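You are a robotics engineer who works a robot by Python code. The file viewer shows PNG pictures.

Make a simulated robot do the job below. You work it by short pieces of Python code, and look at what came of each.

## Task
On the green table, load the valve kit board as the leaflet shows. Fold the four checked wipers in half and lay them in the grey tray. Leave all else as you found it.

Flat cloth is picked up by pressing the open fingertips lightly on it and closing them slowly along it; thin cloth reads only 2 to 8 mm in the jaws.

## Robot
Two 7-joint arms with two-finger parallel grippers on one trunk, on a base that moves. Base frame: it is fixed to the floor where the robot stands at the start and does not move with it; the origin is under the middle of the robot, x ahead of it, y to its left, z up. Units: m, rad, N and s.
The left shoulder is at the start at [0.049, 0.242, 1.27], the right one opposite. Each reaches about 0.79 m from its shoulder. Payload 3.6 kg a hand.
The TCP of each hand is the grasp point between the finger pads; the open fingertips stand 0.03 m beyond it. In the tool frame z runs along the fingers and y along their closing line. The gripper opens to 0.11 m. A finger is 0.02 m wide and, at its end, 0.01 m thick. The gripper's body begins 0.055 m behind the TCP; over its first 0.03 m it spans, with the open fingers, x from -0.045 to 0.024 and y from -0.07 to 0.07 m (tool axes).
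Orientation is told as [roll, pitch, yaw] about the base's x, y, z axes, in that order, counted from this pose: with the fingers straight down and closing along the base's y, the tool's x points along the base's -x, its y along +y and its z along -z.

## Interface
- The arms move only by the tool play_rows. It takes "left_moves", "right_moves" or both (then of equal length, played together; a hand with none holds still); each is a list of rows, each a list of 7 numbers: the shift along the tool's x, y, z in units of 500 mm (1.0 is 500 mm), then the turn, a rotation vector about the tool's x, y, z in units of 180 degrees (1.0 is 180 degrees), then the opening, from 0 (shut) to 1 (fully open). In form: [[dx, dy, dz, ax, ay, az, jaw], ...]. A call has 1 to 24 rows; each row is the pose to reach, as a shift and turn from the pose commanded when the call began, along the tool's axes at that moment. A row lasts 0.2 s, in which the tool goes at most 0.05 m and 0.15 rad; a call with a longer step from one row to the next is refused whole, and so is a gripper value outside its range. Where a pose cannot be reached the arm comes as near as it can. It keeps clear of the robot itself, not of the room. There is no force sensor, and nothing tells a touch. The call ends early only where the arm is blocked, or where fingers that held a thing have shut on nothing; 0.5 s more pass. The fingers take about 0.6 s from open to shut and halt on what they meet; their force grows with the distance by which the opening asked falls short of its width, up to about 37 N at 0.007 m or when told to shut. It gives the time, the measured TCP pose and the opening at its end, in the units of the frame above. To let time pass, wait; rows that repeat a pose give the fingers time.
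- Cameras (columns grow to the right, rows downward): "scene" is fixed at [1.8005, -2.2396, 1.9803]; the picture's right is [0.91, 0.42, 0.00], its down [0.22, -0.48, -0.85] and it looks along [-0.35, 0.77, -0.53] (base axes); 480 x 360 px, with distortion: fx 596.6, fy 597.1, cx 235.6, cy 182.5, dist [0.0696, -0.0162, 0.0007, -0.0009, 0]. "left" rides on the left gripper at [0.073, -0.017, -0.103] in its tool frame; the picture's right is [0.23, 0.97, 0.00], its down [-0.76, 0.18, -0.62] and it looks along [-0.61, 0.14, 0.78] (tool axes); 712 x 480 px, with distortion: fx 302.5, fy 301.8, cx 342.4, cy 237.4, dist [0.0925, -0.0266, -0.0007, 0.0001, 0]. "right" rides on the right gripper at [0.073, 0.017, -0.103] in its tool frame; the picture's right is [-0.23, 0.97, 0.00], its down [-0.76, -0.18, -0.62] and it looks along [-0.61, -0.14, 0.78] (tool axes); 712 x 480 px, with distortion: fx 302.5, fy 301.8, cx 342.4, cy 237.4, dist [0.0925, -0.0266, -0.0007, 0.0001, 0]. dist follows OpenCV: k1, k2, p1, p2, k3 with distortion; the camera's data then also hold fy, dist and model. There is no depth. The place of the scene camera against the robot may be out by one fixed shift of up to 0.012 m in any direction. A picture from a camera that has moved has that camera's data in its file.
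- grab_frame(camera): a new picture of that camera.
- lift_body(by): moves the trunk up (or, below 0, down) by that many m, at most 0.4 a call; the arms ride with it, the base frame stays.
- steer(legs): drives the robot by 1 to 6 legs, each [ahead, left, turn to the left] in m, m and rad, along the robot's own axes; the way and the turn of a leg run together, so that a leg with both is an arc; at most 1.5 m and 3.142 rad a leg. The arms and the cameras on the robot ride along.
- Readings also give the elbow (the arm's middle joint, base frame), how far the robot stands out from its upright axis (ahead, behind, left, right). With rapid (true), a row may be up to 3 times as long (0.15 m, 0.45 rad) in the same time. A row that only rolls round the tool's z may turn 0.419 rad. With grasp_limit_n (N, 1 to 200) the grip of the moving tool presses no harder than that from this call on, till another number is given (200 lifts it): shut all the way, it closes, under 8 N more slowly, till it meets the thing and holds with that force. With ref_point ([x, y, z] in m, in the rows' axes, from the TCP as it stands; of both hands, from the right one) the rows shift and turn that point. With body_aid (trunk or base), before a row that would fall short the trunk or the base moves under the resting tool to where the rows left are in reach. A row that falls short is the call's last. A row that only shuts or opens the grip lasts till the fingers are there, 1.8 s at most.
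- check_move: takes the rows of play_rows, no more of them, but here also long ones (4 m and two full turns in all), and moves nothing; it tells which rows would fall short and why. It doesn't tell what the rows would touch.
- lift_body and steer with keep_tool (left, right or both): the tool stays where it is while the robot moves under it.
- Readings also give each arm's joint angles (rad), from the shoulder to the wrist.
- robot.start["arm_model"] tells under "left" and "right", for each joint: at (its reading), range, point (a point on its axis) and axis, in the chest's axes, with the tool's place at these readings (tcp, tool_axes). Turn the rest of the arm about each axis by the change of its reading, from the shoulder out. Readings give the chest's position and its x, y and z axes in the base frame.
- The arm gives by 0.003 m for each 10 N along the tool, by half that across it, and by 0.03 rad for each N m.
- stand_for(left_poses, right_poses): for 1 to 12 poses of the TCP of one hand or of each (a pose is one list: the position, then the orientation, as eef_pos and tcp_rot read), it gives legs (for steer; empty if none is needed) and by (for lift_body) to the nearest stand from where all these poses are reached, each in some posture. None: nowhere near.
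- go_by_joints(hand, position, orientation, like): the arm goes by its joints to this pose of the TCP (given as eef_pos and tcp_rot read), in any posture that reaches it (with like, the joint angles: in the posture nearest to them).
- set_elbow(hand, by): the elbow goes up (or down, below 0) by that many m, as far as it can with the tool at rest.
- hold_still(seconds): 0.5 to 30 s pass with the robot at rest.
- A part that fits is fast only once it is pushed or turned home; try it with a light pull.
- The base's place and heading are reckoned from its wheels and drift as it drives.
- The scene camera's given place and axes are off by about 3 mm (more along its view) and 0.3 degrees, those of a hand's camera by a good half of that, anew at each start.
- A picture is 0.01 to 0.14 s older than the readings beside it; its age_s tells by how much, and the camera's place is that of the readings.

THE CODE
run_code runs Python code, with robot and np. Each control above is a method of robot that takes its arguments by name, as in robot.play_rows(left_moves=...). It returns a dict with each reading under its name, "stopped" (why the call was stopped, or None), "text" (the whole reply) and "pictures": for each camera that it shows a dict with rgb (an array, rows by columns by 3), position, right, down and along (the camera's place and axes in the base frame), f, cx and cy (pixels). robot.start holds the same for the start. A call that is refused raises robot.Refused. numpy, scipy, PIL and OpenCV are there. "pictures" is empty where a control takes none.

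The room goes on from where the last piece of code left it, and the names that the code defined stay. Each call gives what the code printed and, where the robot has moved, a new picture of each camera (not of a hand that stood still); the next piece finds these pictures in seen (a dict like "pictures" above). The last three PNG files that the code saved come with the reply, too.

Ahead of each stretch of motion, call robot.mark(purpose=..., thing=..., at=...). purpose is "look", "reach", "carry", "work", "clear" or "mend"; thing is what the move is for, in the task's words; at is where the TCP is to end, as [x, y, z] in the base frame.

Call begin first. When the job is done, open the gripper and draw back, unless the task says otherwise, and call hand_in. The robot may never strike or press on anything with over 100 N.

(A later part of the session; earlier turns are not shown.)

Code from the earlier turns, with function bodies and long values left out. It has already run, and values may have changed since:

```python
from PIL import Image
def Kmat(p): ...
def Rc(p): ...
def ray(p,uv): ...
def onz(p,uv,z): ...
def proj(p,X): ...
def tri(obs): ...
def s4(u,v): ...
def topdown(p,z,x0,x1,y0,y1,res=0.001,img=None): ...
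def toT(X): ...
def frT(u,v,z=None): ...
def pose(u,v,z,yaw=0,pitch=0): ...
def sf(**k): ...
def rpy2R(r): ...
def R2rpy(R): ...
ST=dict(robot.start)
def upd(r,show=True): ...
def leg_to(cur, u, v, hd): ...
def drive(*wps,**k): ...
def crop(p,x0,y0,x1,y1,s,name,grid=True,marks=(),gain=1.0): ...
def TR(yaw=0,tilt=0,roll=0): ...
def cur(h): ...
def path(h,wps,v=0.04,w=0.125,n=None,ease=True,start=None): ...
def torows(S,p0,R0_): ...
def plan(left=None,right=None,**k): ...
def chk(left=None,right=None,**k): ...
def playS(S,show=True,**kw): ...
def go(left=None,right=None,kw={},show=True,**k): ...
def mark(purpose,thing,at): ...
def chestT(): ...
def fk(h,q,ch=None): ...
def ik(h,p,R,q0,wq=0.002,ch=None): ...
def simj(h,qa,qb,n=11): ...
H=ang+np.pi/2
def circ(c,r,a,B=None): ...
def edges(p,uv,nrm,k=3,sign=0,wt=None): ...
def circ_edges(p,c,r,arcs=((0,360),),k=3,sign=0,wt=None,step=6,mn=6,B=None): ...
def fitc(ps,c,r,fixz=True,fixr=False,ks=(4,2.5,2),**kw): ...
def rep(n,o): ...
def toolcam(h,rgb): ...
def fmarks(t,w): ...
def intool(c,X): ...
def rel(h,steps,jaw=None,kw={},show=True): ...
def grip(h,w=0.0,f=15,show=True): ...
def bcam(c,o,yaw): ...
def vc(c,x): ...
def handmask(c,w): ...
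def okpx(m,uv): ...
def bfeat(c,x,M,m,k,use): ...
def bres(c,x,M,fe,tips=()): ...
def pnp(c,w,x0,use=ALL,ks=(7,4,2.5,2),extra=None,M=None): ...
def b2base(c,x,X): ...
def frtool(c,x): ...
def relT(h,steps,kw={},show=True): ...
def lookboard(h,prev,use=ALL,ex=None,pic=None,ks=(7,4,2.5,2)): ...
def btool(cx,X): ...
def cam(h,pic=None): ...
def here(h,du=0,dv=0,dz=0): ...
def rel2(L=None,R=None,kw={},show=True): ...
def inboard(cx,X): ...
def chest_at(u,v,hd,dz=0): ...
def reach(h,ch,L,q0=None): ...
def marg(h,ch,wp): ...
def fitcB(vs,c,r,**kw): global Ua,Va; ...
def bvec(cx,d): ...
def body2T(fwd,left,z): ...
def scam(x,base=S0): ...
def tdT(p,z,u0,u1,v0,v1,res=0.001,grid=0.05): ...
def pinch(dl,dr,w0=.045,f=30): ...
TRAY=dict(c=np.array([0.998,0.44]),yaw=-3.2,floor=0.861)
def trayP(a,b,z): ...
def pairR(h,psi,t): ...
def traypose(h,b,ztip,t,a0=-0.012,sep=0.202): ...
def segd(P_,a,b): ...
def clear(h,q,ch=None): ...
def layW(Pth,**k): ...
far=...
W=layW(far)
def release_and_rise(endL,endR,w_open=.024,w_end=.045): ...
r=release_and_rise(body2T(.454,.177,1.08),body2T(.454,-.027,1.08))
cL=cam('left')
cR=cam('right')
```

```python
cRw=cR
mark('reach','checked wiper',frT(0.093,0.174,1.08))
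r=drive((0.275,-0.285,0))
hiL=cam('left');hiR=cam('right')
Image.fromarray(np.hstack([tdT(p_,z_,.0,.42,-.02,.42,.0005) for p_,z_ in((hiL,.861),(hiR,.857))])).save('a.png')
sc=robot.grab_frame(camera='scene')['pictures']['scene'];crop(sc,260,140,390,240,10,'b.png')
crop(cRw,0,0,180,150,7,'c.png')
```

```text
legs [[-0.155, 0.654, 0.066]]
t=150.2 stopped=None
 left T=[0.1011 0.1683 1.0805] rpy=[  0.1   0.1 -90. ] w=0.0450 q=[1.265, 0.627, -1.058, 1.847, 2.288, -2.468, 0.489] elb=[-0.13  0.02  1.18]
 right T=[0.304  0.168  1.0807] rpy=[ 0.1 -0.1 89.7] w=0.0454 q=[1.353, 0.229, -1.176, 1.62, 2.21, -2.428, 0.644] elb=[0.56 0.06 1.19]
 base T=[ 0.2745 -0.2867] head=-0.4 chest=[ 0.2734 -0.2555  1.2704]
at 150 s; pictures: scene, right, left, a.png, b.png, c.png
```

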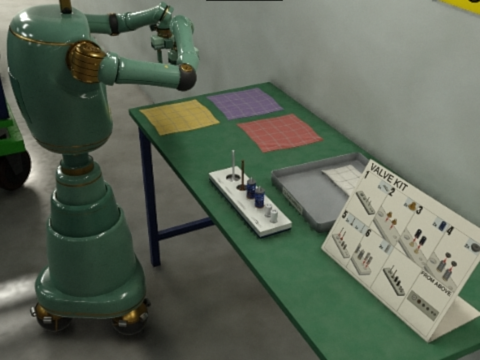

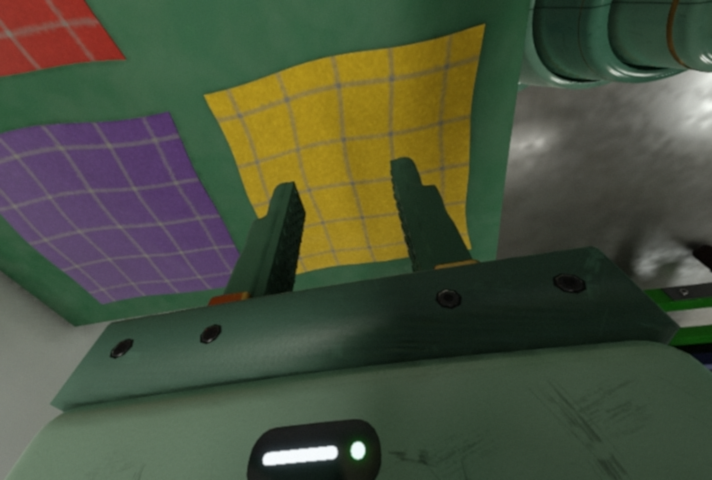

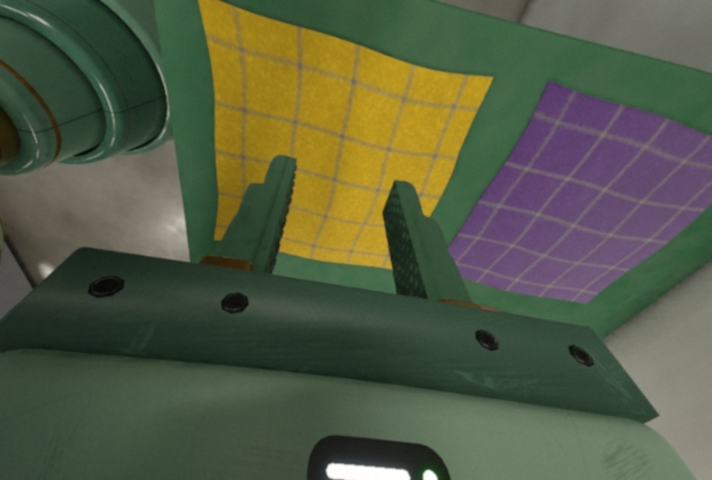

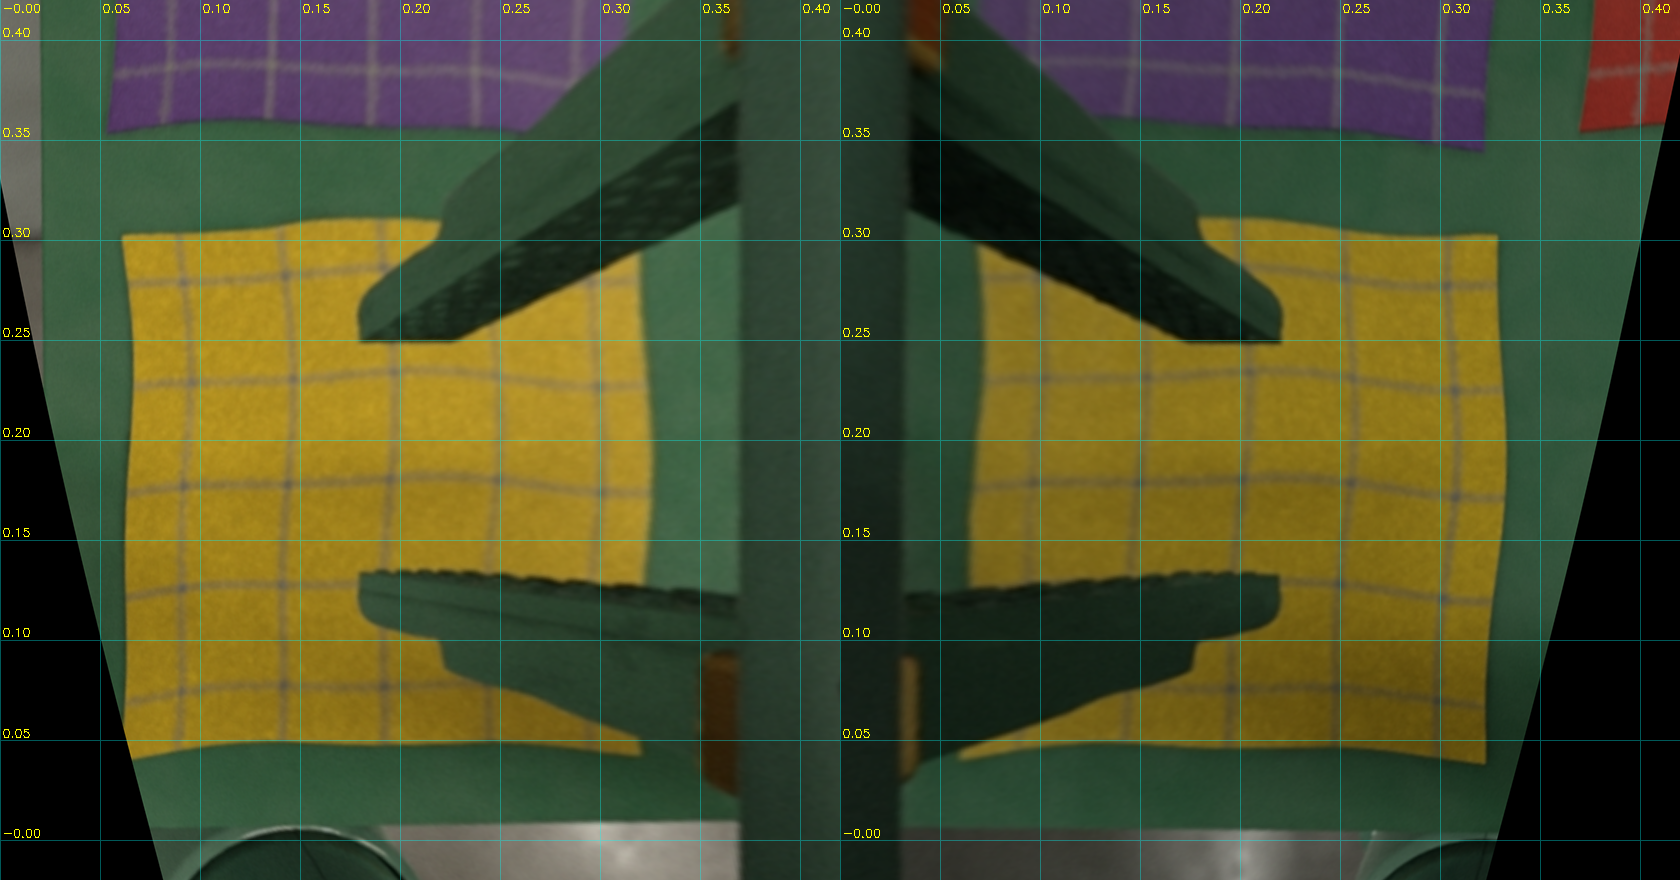

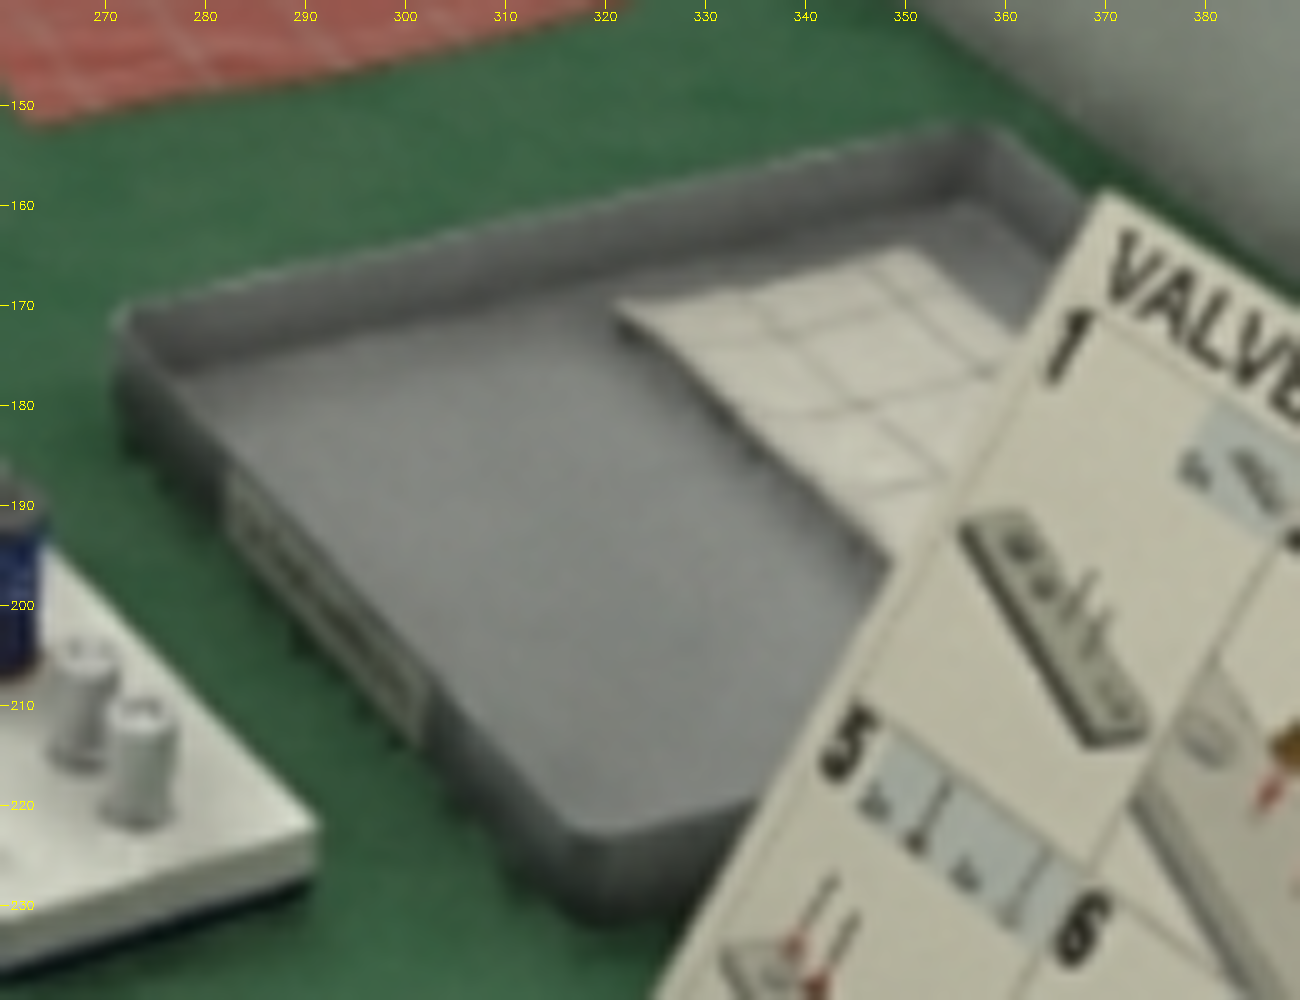

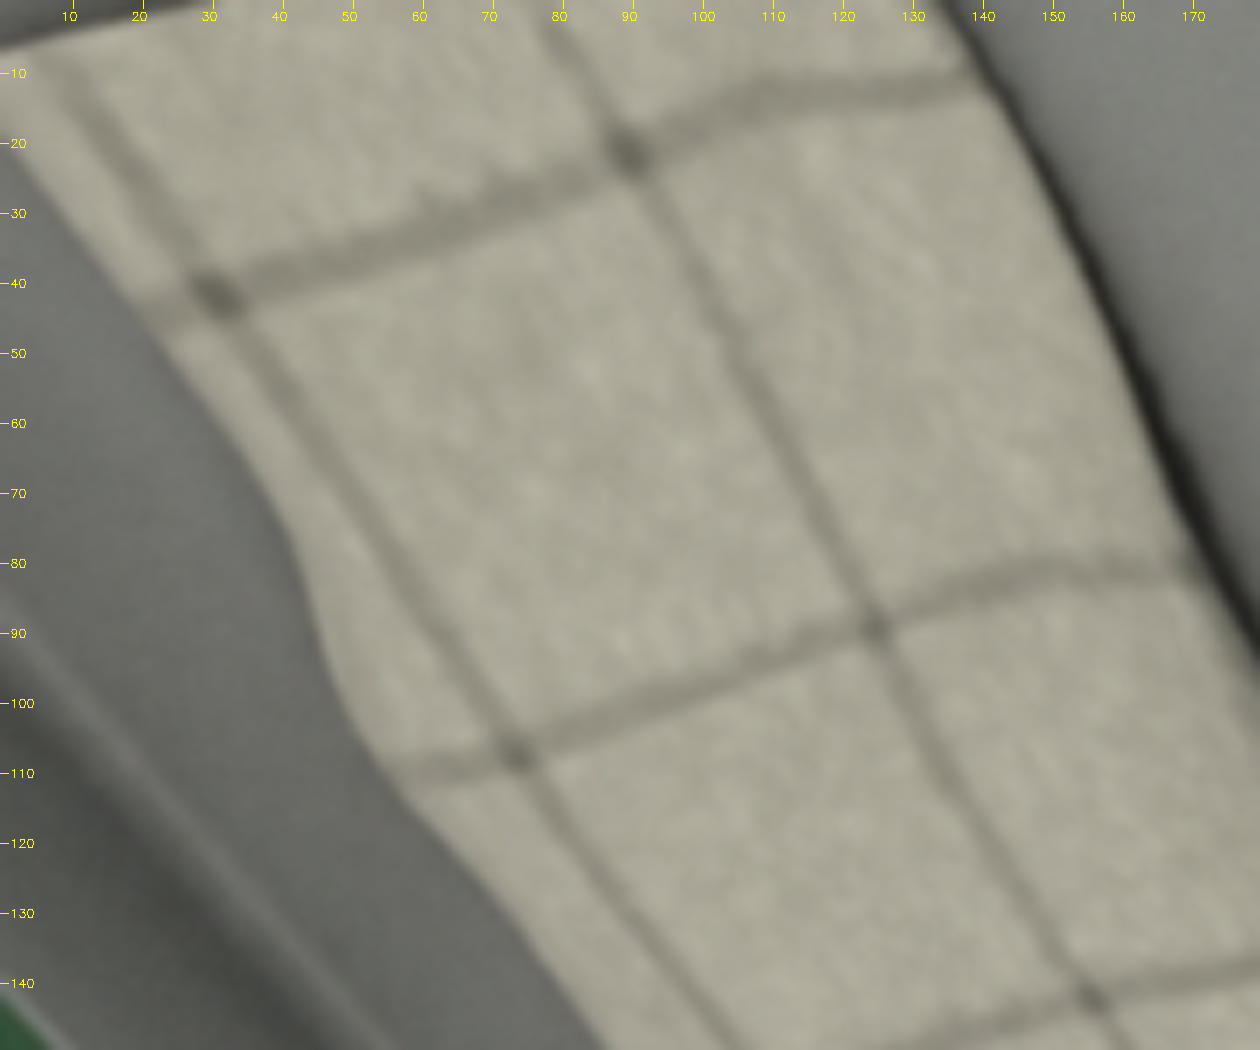

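```python
def down_and_pinch(pl,pr,zl=.8875,zr=.884,psi=0):
    tl=frT(*pl,zl);tr=frT(*pr,zr)
    mark('reach','checked wiper',tl)
    S=plan(left=[(tl+[0,0,.06],TR(-90+psi,0),.045),(tl+[0,0,.012],None,None,.025),(tl,None,None,.006)],right=[(tr+[0,0,.06],TR(90+psi,0),.045),(tr+[0,0,.012],None,None,.025),(tr,None,None,.006)])
    for h in S:
        p,R,_=S[h][-1];S[h]+=[(p,R,float(w)/.11) for w in list(np.arange(.039,0.002,-.006))+[0]]
    print(len(S['left']),'rows')
    return playS(S,grasp_limit_n=30)
r=down_and_pinch((0.091,0.177),(0.305,0.172))
```

```text
17 rows
t=155.7 stopped=stopped in row 16 (left hand): the held thing left the tool; the commanded pose is now the measured one
 left T=[0.0915 0.1766 0.8907] rpy=[  0.    0.1 -90.1] w=0.0029 q=[0.728, 0.473, -0.822, 1.62, 1.534, -2.178, -0.051] elb=[-0.09 -0.05  1.05]
 right T=[0.3042 0.1721 0.8871] rpy=[ 0.2  0.2 89.7] w=0.0032 q=[0.887, 0.14, -1.077, 1.388, 1.477, -2.105, 0.145] elb=[ 0.53 -0.    1.06]
 base T=[ 0.2745 -0.2867] head=-0.4 chest=[ 0.2733 -0.2557  1.2702]
STOPPED time: 155.7
left_eef_pos: [0.5399, -0.1962, 0.8907]
left_tcp_rot: [0.0, 0.002, -0.66]
left_gripper_width: 0.0029
left_joint angles: [0.728, 0.473, -0.822, 1.62, 1.534, -2.178, -0.051]
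left_elbow: [0.259, -0.261, 1.051]
right_eef_pos: [0.7053, -0.33, 0.8871]
right_tcp_rot: [0.003, 0.003, 2.478]
right_gripper_width: 0.0032
right_joint angles: [0.887, 0.14, -1.077, 1.388, 1.477, -2.105, 0.145]
right_elbow: [0.7799, -0.6079, 1.0619]
left joints allow a turn about the tool's z of: [2.967, -3.491]
right joints allow a turn about the tool's z of: [2.967, -3.142]
trunk travel left (down, up): [-0.384, 0.379]
robot x, y, heading: [0.401, -0.6746, 0.905]
stands out: [0.52, 0.33, 0.44, 0.33]
chest position: [0.419, -0.6493, 1.2702]
chest axes: [[0.6126, 0.786, -0.0831], [-0.7887, 0.6148, 0.0], [0.0511, 0.0656, 0.9965]]
stopped in row 16 (left hand): the held thing left the tool; the commanded pose is now the measured one
at 156 s; pictures: scene, right, left
```

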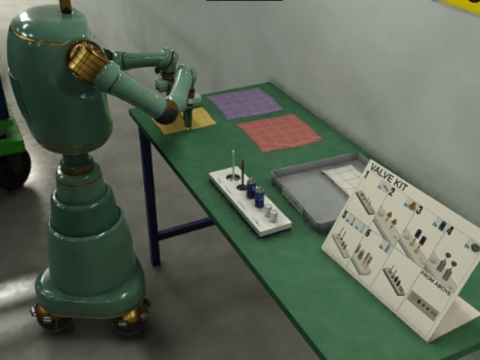

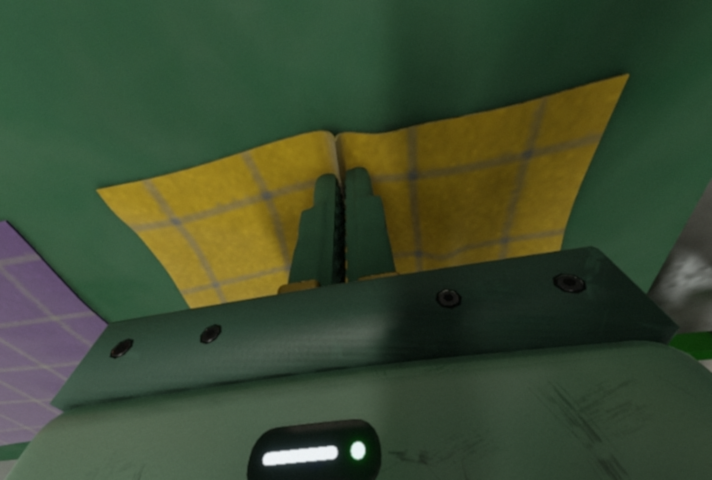

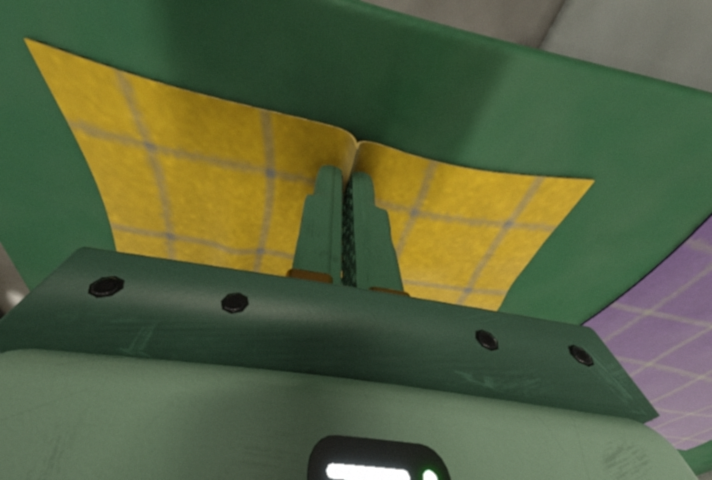

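```python
r=rel2(L=[(0,0,0,0)],R=[(0,0,0,0)],kw=dict(grasp_limit_n=30))
def lift_folded(fwd=.5,shift=0):
    pl,pr=cur('left')[0],cur('right')[0];sep=np.linalg.norm((pl-pr)[:2]);hd=np.degrees(ST['robot x, y, heading'][2]-H)
    b=ST['robot x, y, heading'];m=(pl+pr)/2;lat=-(m[0]-b[0])*np.sin(b[2])+(m[1]-b[1])*np.cos(b[2])+shift
    el,er=body2T(fwd,lat+sep/2,1.08),body2T(fwd,lat-sep/2,1.08)
    mark('work','checked wiper',el)
    W={h:[(np.r_[p[:2],.93],None,0,.018),(np.r_[p[:2]+(e-p)[:2]*.03,1.02],None,None,.028),(e,pairR(h,hd,0),None,.03)] for h,p,e in(('left',pl,el),('right',pr,er))}
    r=go(**W);return sep
if min(ST['left_gripper_width'],ST['right_gripper_width'])>.001:
    sep=lift_folded(.5,-.07);print(sep)
```

```text
t=156.8 stopped=None
 left T=[0.0913 0.177  0.8906] rpy=[ -0.1   0.  -90.1] w=0.0022 q=[0.728, 0.471, -0.822, 1.614, 1.534, -2.175, -0.056] elb=[-0.09 -0.05  1.05]
 right T=[0.3041 0.1723 0.887 ] rpy=[ 0.2  0.2 89.7] w=0.0022 q=[0.888, 0.138, -1.077, 1.382, 1.475, -2.105, 0.141] elb=[ 0.53 -0.    1.06]
 base T=[ 0.2745 -0.2867] head=-0.4 chest=[ 0.2734 -0.256   1.2705]
t=159.3 stopped=None
 left T=[0.1609 0.2133 1.0785] rpy=[  0.1   0.  -90.4] w=0.0022 q=[1.326, 0.396, -1.096, 1.569, 2.185, -2.438, 0.41] elb=[-0.06  0.05  1.18]
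 right T=[0.3738 0.213  1.0787] rpy=[ 0.2 -0.1 89.7] w=0.0022 q=[1.344, 0.363, -1.119, 1.541, 2.182, -2.417, 0.419] elb=[0.6  0.05 1.19]
 base T=[ 0.2745 -0.2867] head=-0.4 chest=[ 0.2729 -0.2548  1.2696]
0.21286887982981448
at 160 s; pictures: scene, right, left
```

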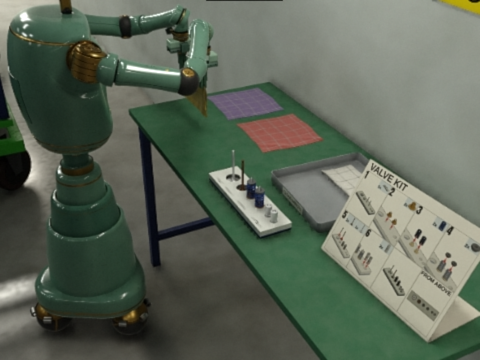

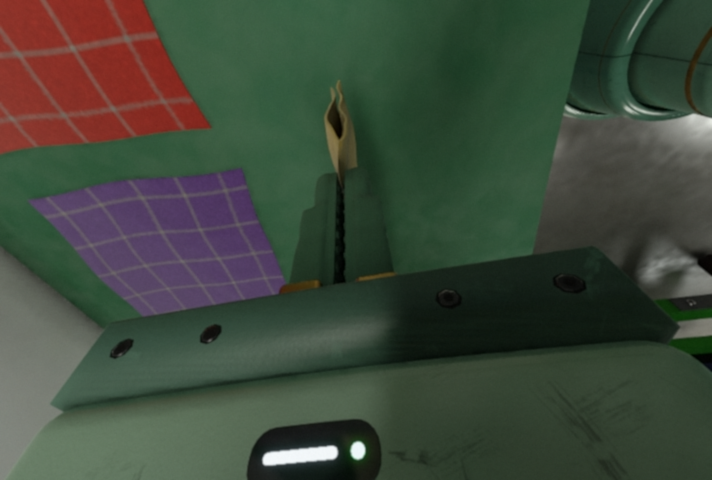

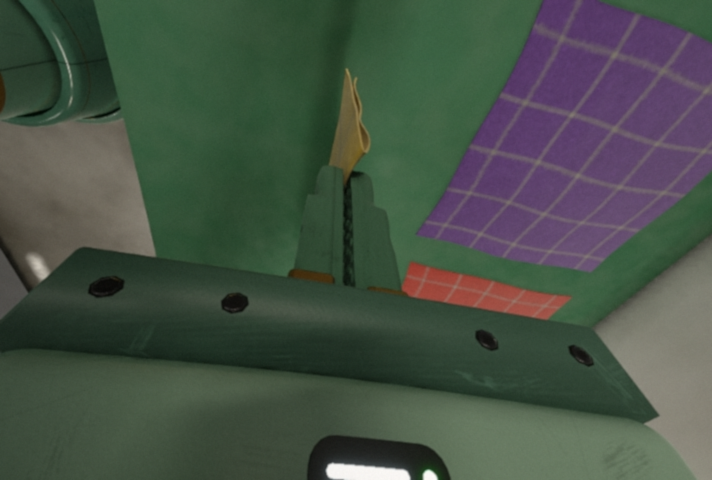

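```python
mark('carry','checked wiper',frT(0.86,0.35,1.078))
r=drive((0.935,-0.16,-4))
cL=cam('left');cR=cam('right')
Image.fromarray(np.hstack([tdT(p_,z_,.75,1.25,.15,.7,.0006) for p_,z_ in((cL,.866),(cR,.862))])).save('a.png')
crop(cR,40,0,300,200,6,'b.png',gain=1.3)
```

```text
legs [[0.152, -0.655, -0.063]]
t=164.3 stopped=None
 left T=[0.8498 0.3479 1.0784] rpy=[  0.1   0.  -93.4] w=0.0022 q=[1.325, 0.396, -1.094, 1.569, 2.183, -2.436, 0.408] elb=[0.62 0.2  1.18]
 right T=[1.0624 0.3359 1.0786] rpy=[ 0.2 -0.1 86.5] w=0.0022 q=[1.344, 0.361, -1.117, 1.539, 2.18, -2.417, 0.417] elb=[1.28 0.16 1.19]
 base T=[ 0.9367 -0.1547] head=-3.4 chest=[ 0.9358 -0.1263  1.2697]
at 165 s; pictures: scene, right, left, a.png, b.png
```

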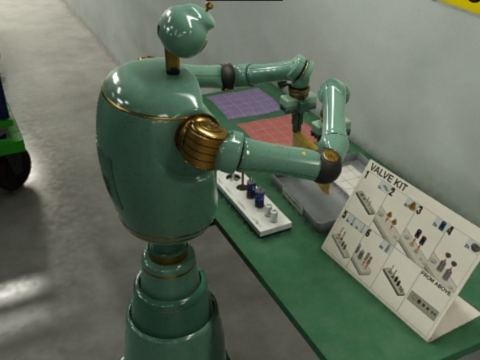

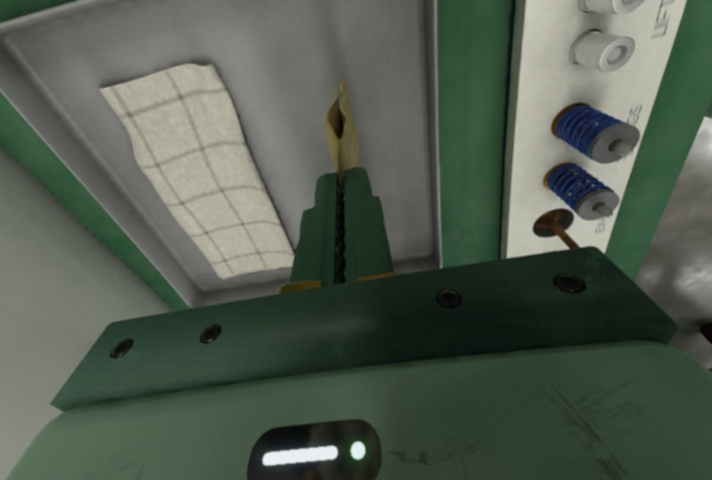

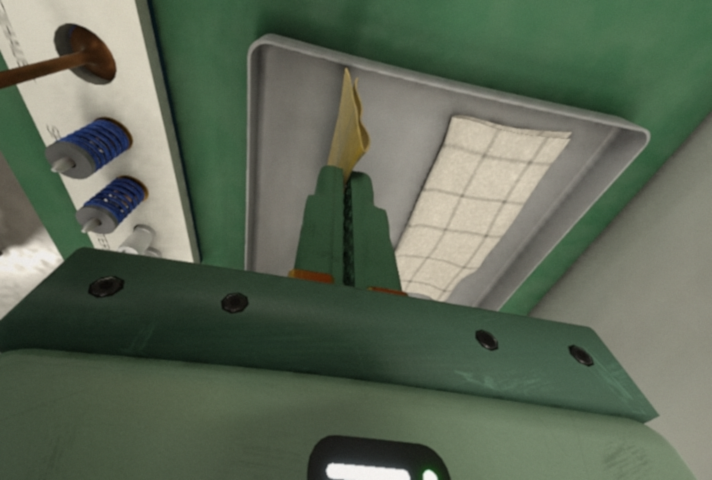

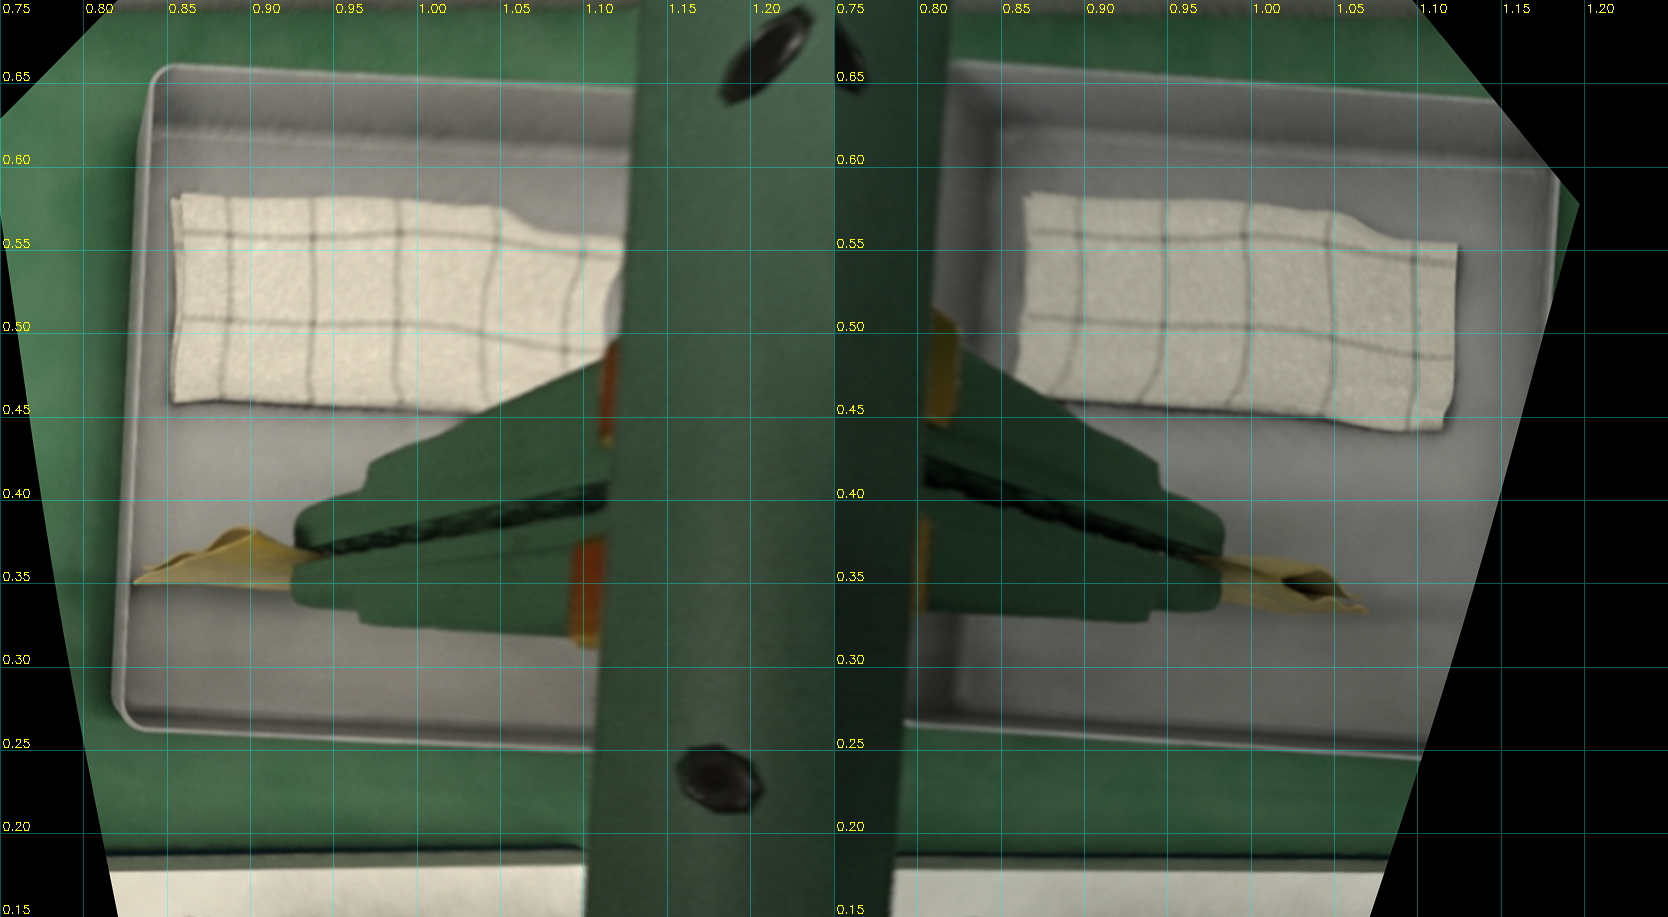

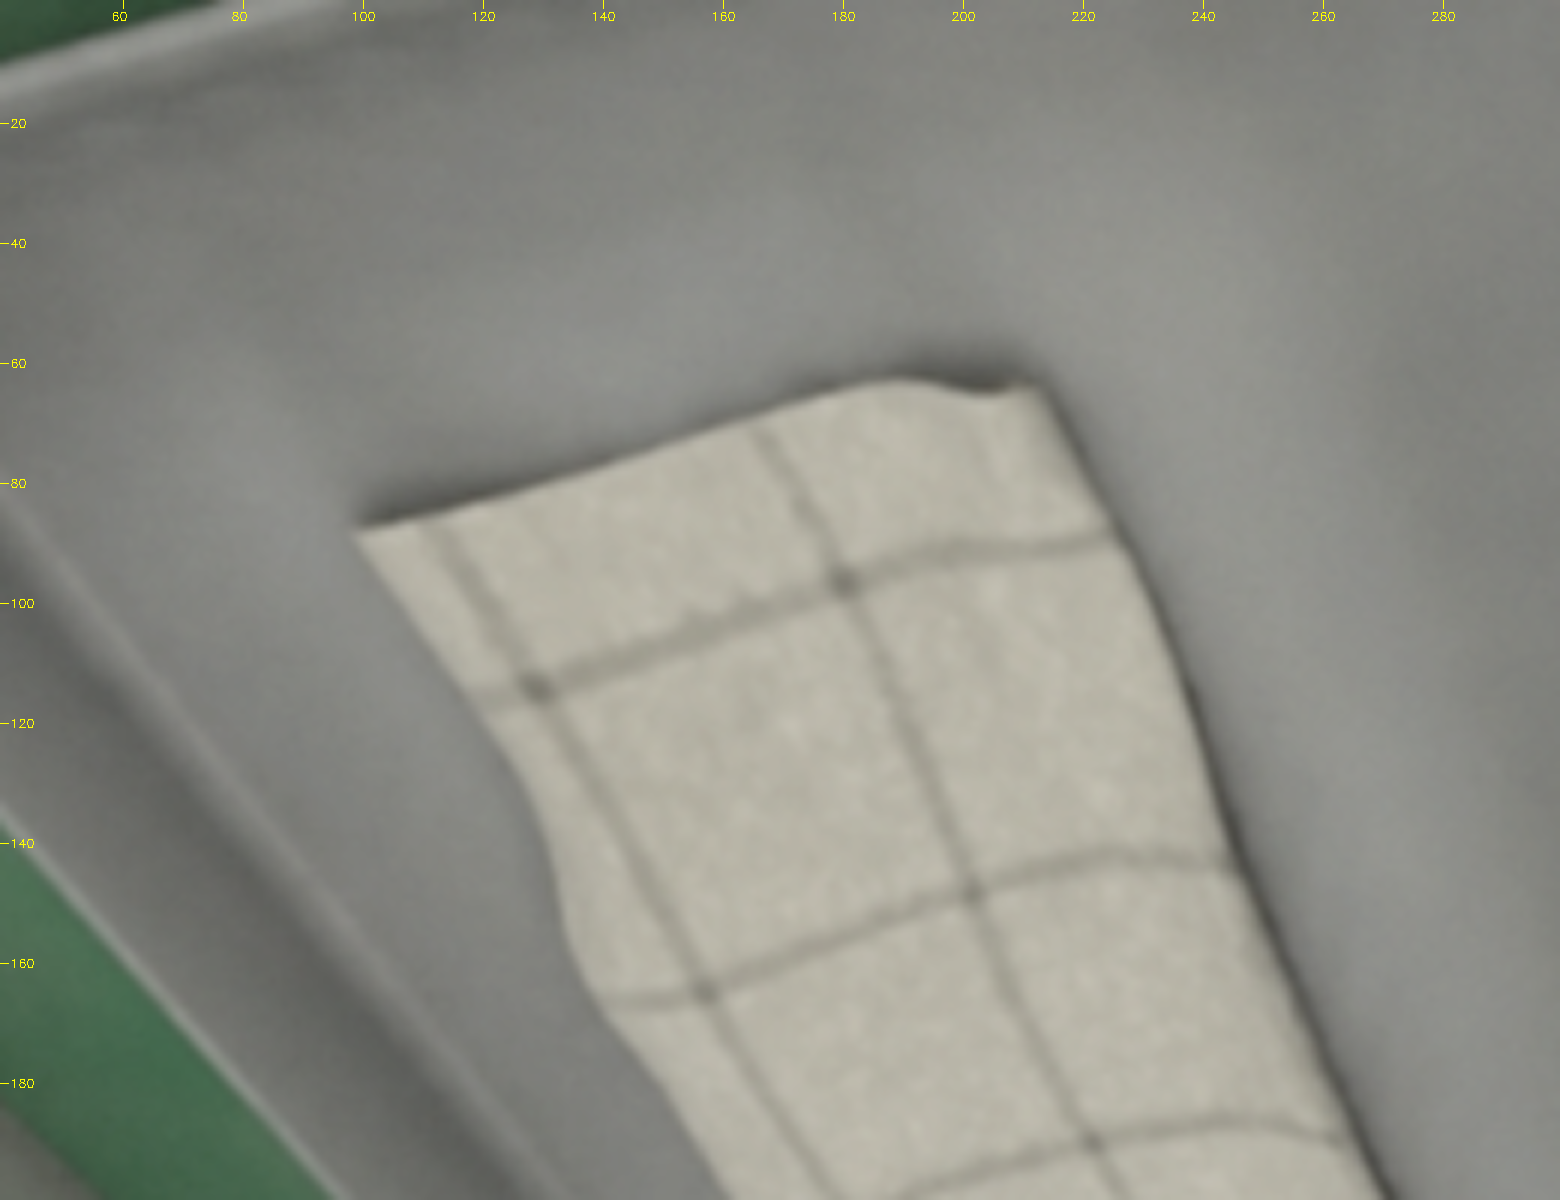

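```python
def minclear(S):
    o={}
    for h in S:
        q=np.array(ST[h+'_joint angles']);m={}
        for p,R,_ in S[h]:
            q,e=ik(h,p,R,q);c_,_=clear(h,q)
            for k,v in c_.items(): m[k]=min(m.get(k,9),float(v))
        o[h]=m
    return o
near=[(0.0,1.03,16,.035),(0.04,1.0,24,.02),(0.018,0.974,24,.016),(-0.03,0.948,24,.024),(-0.075,0.906,24,.024),(-0.108,0.881,24,.02),(-0.124,0.875,24,.012)]
W=layW(near,a0=-0.014,sep=sep)
r=chk(**W);S=plan(**W);mc=minclear(S);print(mc)
if 'every row is in reach' in r['text'] and min(min(v.values()) for v in mc.values())>.015:
    mark('carry','checked wiper',W['left'][-1][0])
    r=playS(S)
    cL=cam('left');cR=cam('right');keepR=cR
    Image.fromarray(np.hstack([tdT(p_,z_,.78,1.22,.23,.63,.0005) for p_,z_ in((cL,.866),(cR,.862))])).save('a.png')
```

```text
17 rows: every row is in reach
{'left': {'leaf': 0.288, 'valves': 0.046}, 'right': {'leaf': 0.018, 'valves': 0.092}}
t=168.6 stopped=None
 left T=[0.8693 0.3128 0.9043] rpy=[ 23.8  -0.1 -93.4] w=0.0022 q=[0.745, 0.401, -1.075, 1.815, 1.023, -1.915, 0.122] elb=[0.61 0.11 1.04]
 right T=[1.082  0.3011 0.9001] rpy=[-23.8   0.1  86.9] w=0.0022 q=[0.71, 0.478, -1.035, 1.848, 1.016, -1.866, 0.056] elb=[1.31 0.05 1.04]
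 base T=[ 0.9364 -0.1548] head=-3.4 chest=[ 0.935  -0.1265  1.27  ]
at 169 s; pictures: scene, right, left, a.png
```

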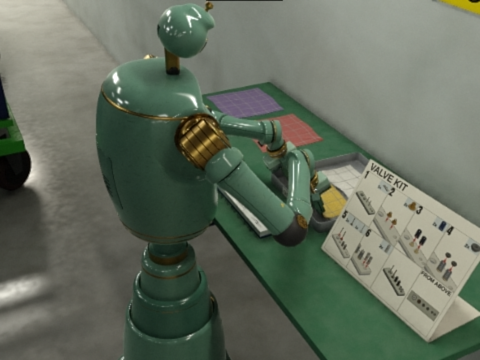

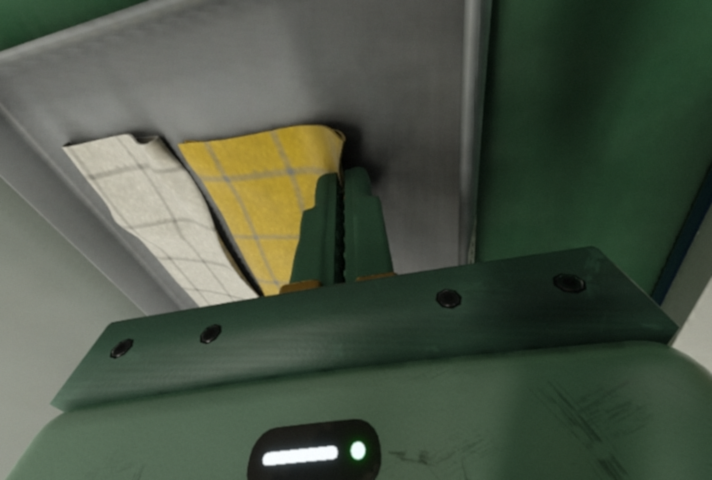

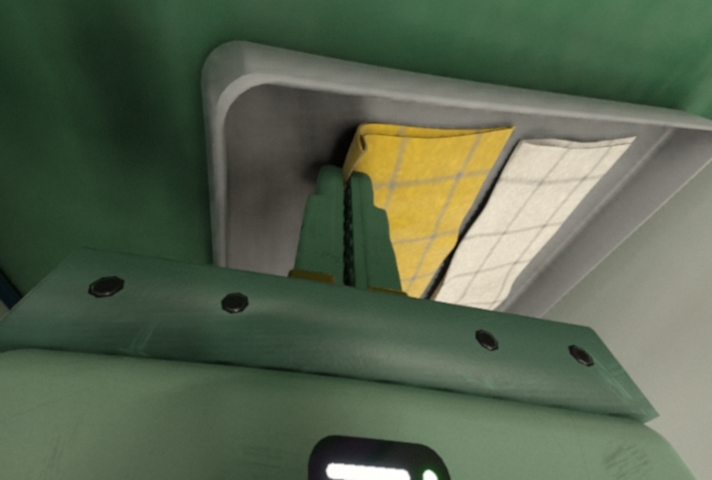

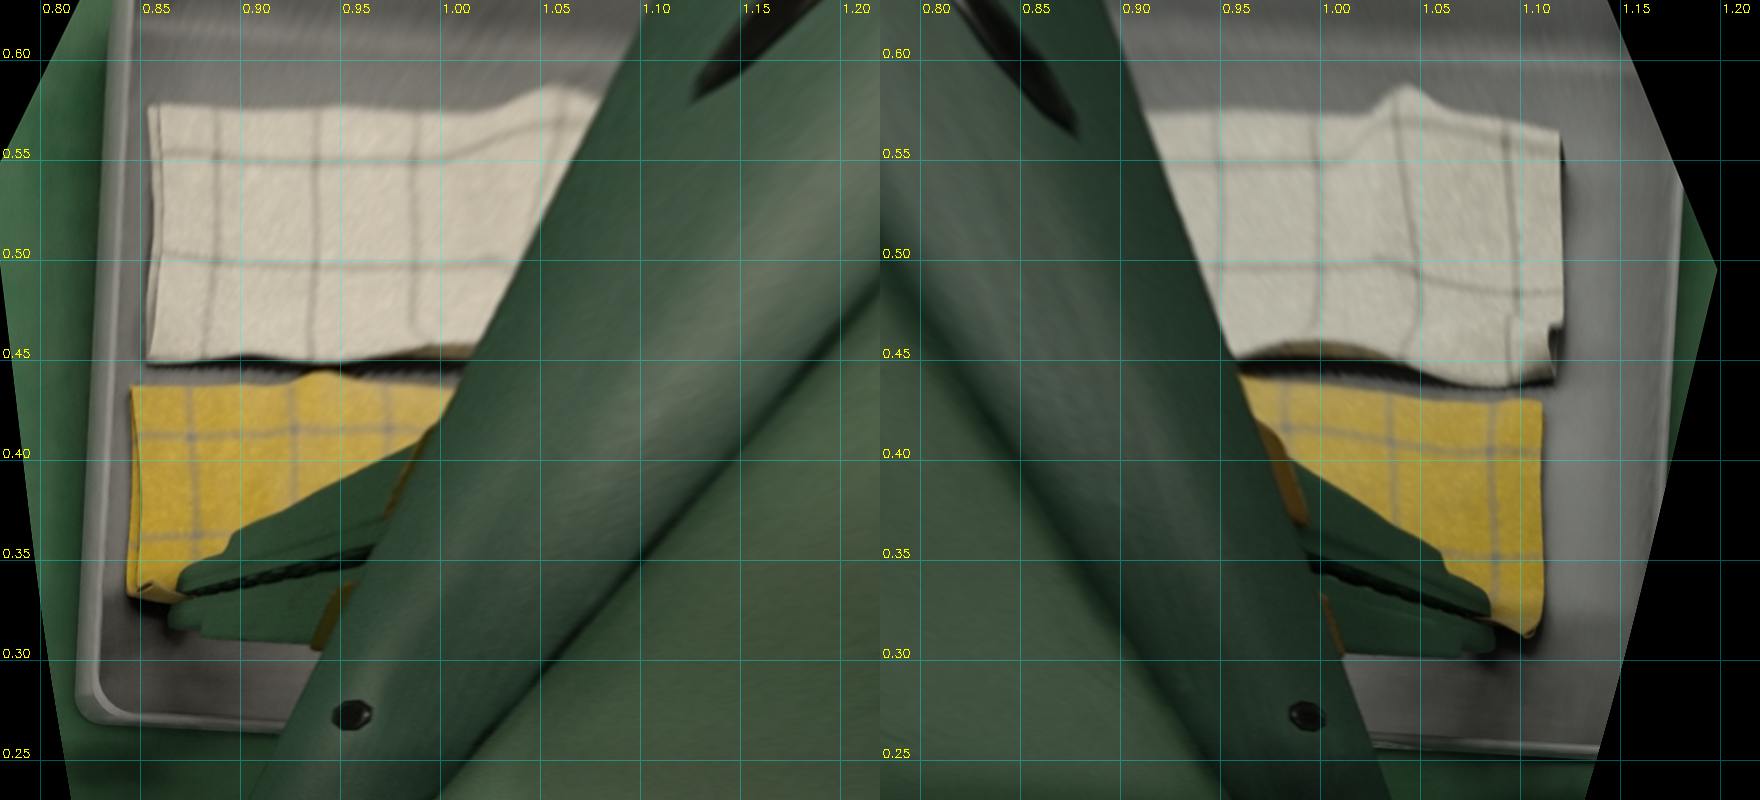

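```python
crop(keepR,40,100,300,300,6,'b.png',gain=1.3)
r=release_and_rise(body2T(.545,.107,1.08),body2T(.545,-.107,1.08),w_open=.022,w_end=.024)
cL=cam('left');cR=cam('right');trL,trR=cL,cR
Image.fromarray(np.hstack([tdT(p_,z_,.78,1.22,.23,.65,.0005) for p_,z_ in((cL,.866),(cR,.862))])).save('a.png')
```

```text
t=171.7 stopped=None
 left T=[0.863  0.3945 1.0803] rpy=[ -0.1   0.  -93.3] w=0.0220 q=[1.34, 0.253, -1.019, 1.283, 2.077, -2.457, 0.251] elb=[0.66 0.21 1.19]
 right T=[1.0765 0.3818 1.0809] rpy=[-0.3  0.  86.6] w=0.0220 q=[1.326, 0.276, -0.998, 1.311, 2.08, -2.478, 0.257] elb=[1.26 0.17 1.18]
 base T=[ 0.9364 -0.1548] head=-3.4 chest=[ 0.9349 -0.1263  1.2696]
at 172 s; pictures: scene, right, left, b.png, a.png
```

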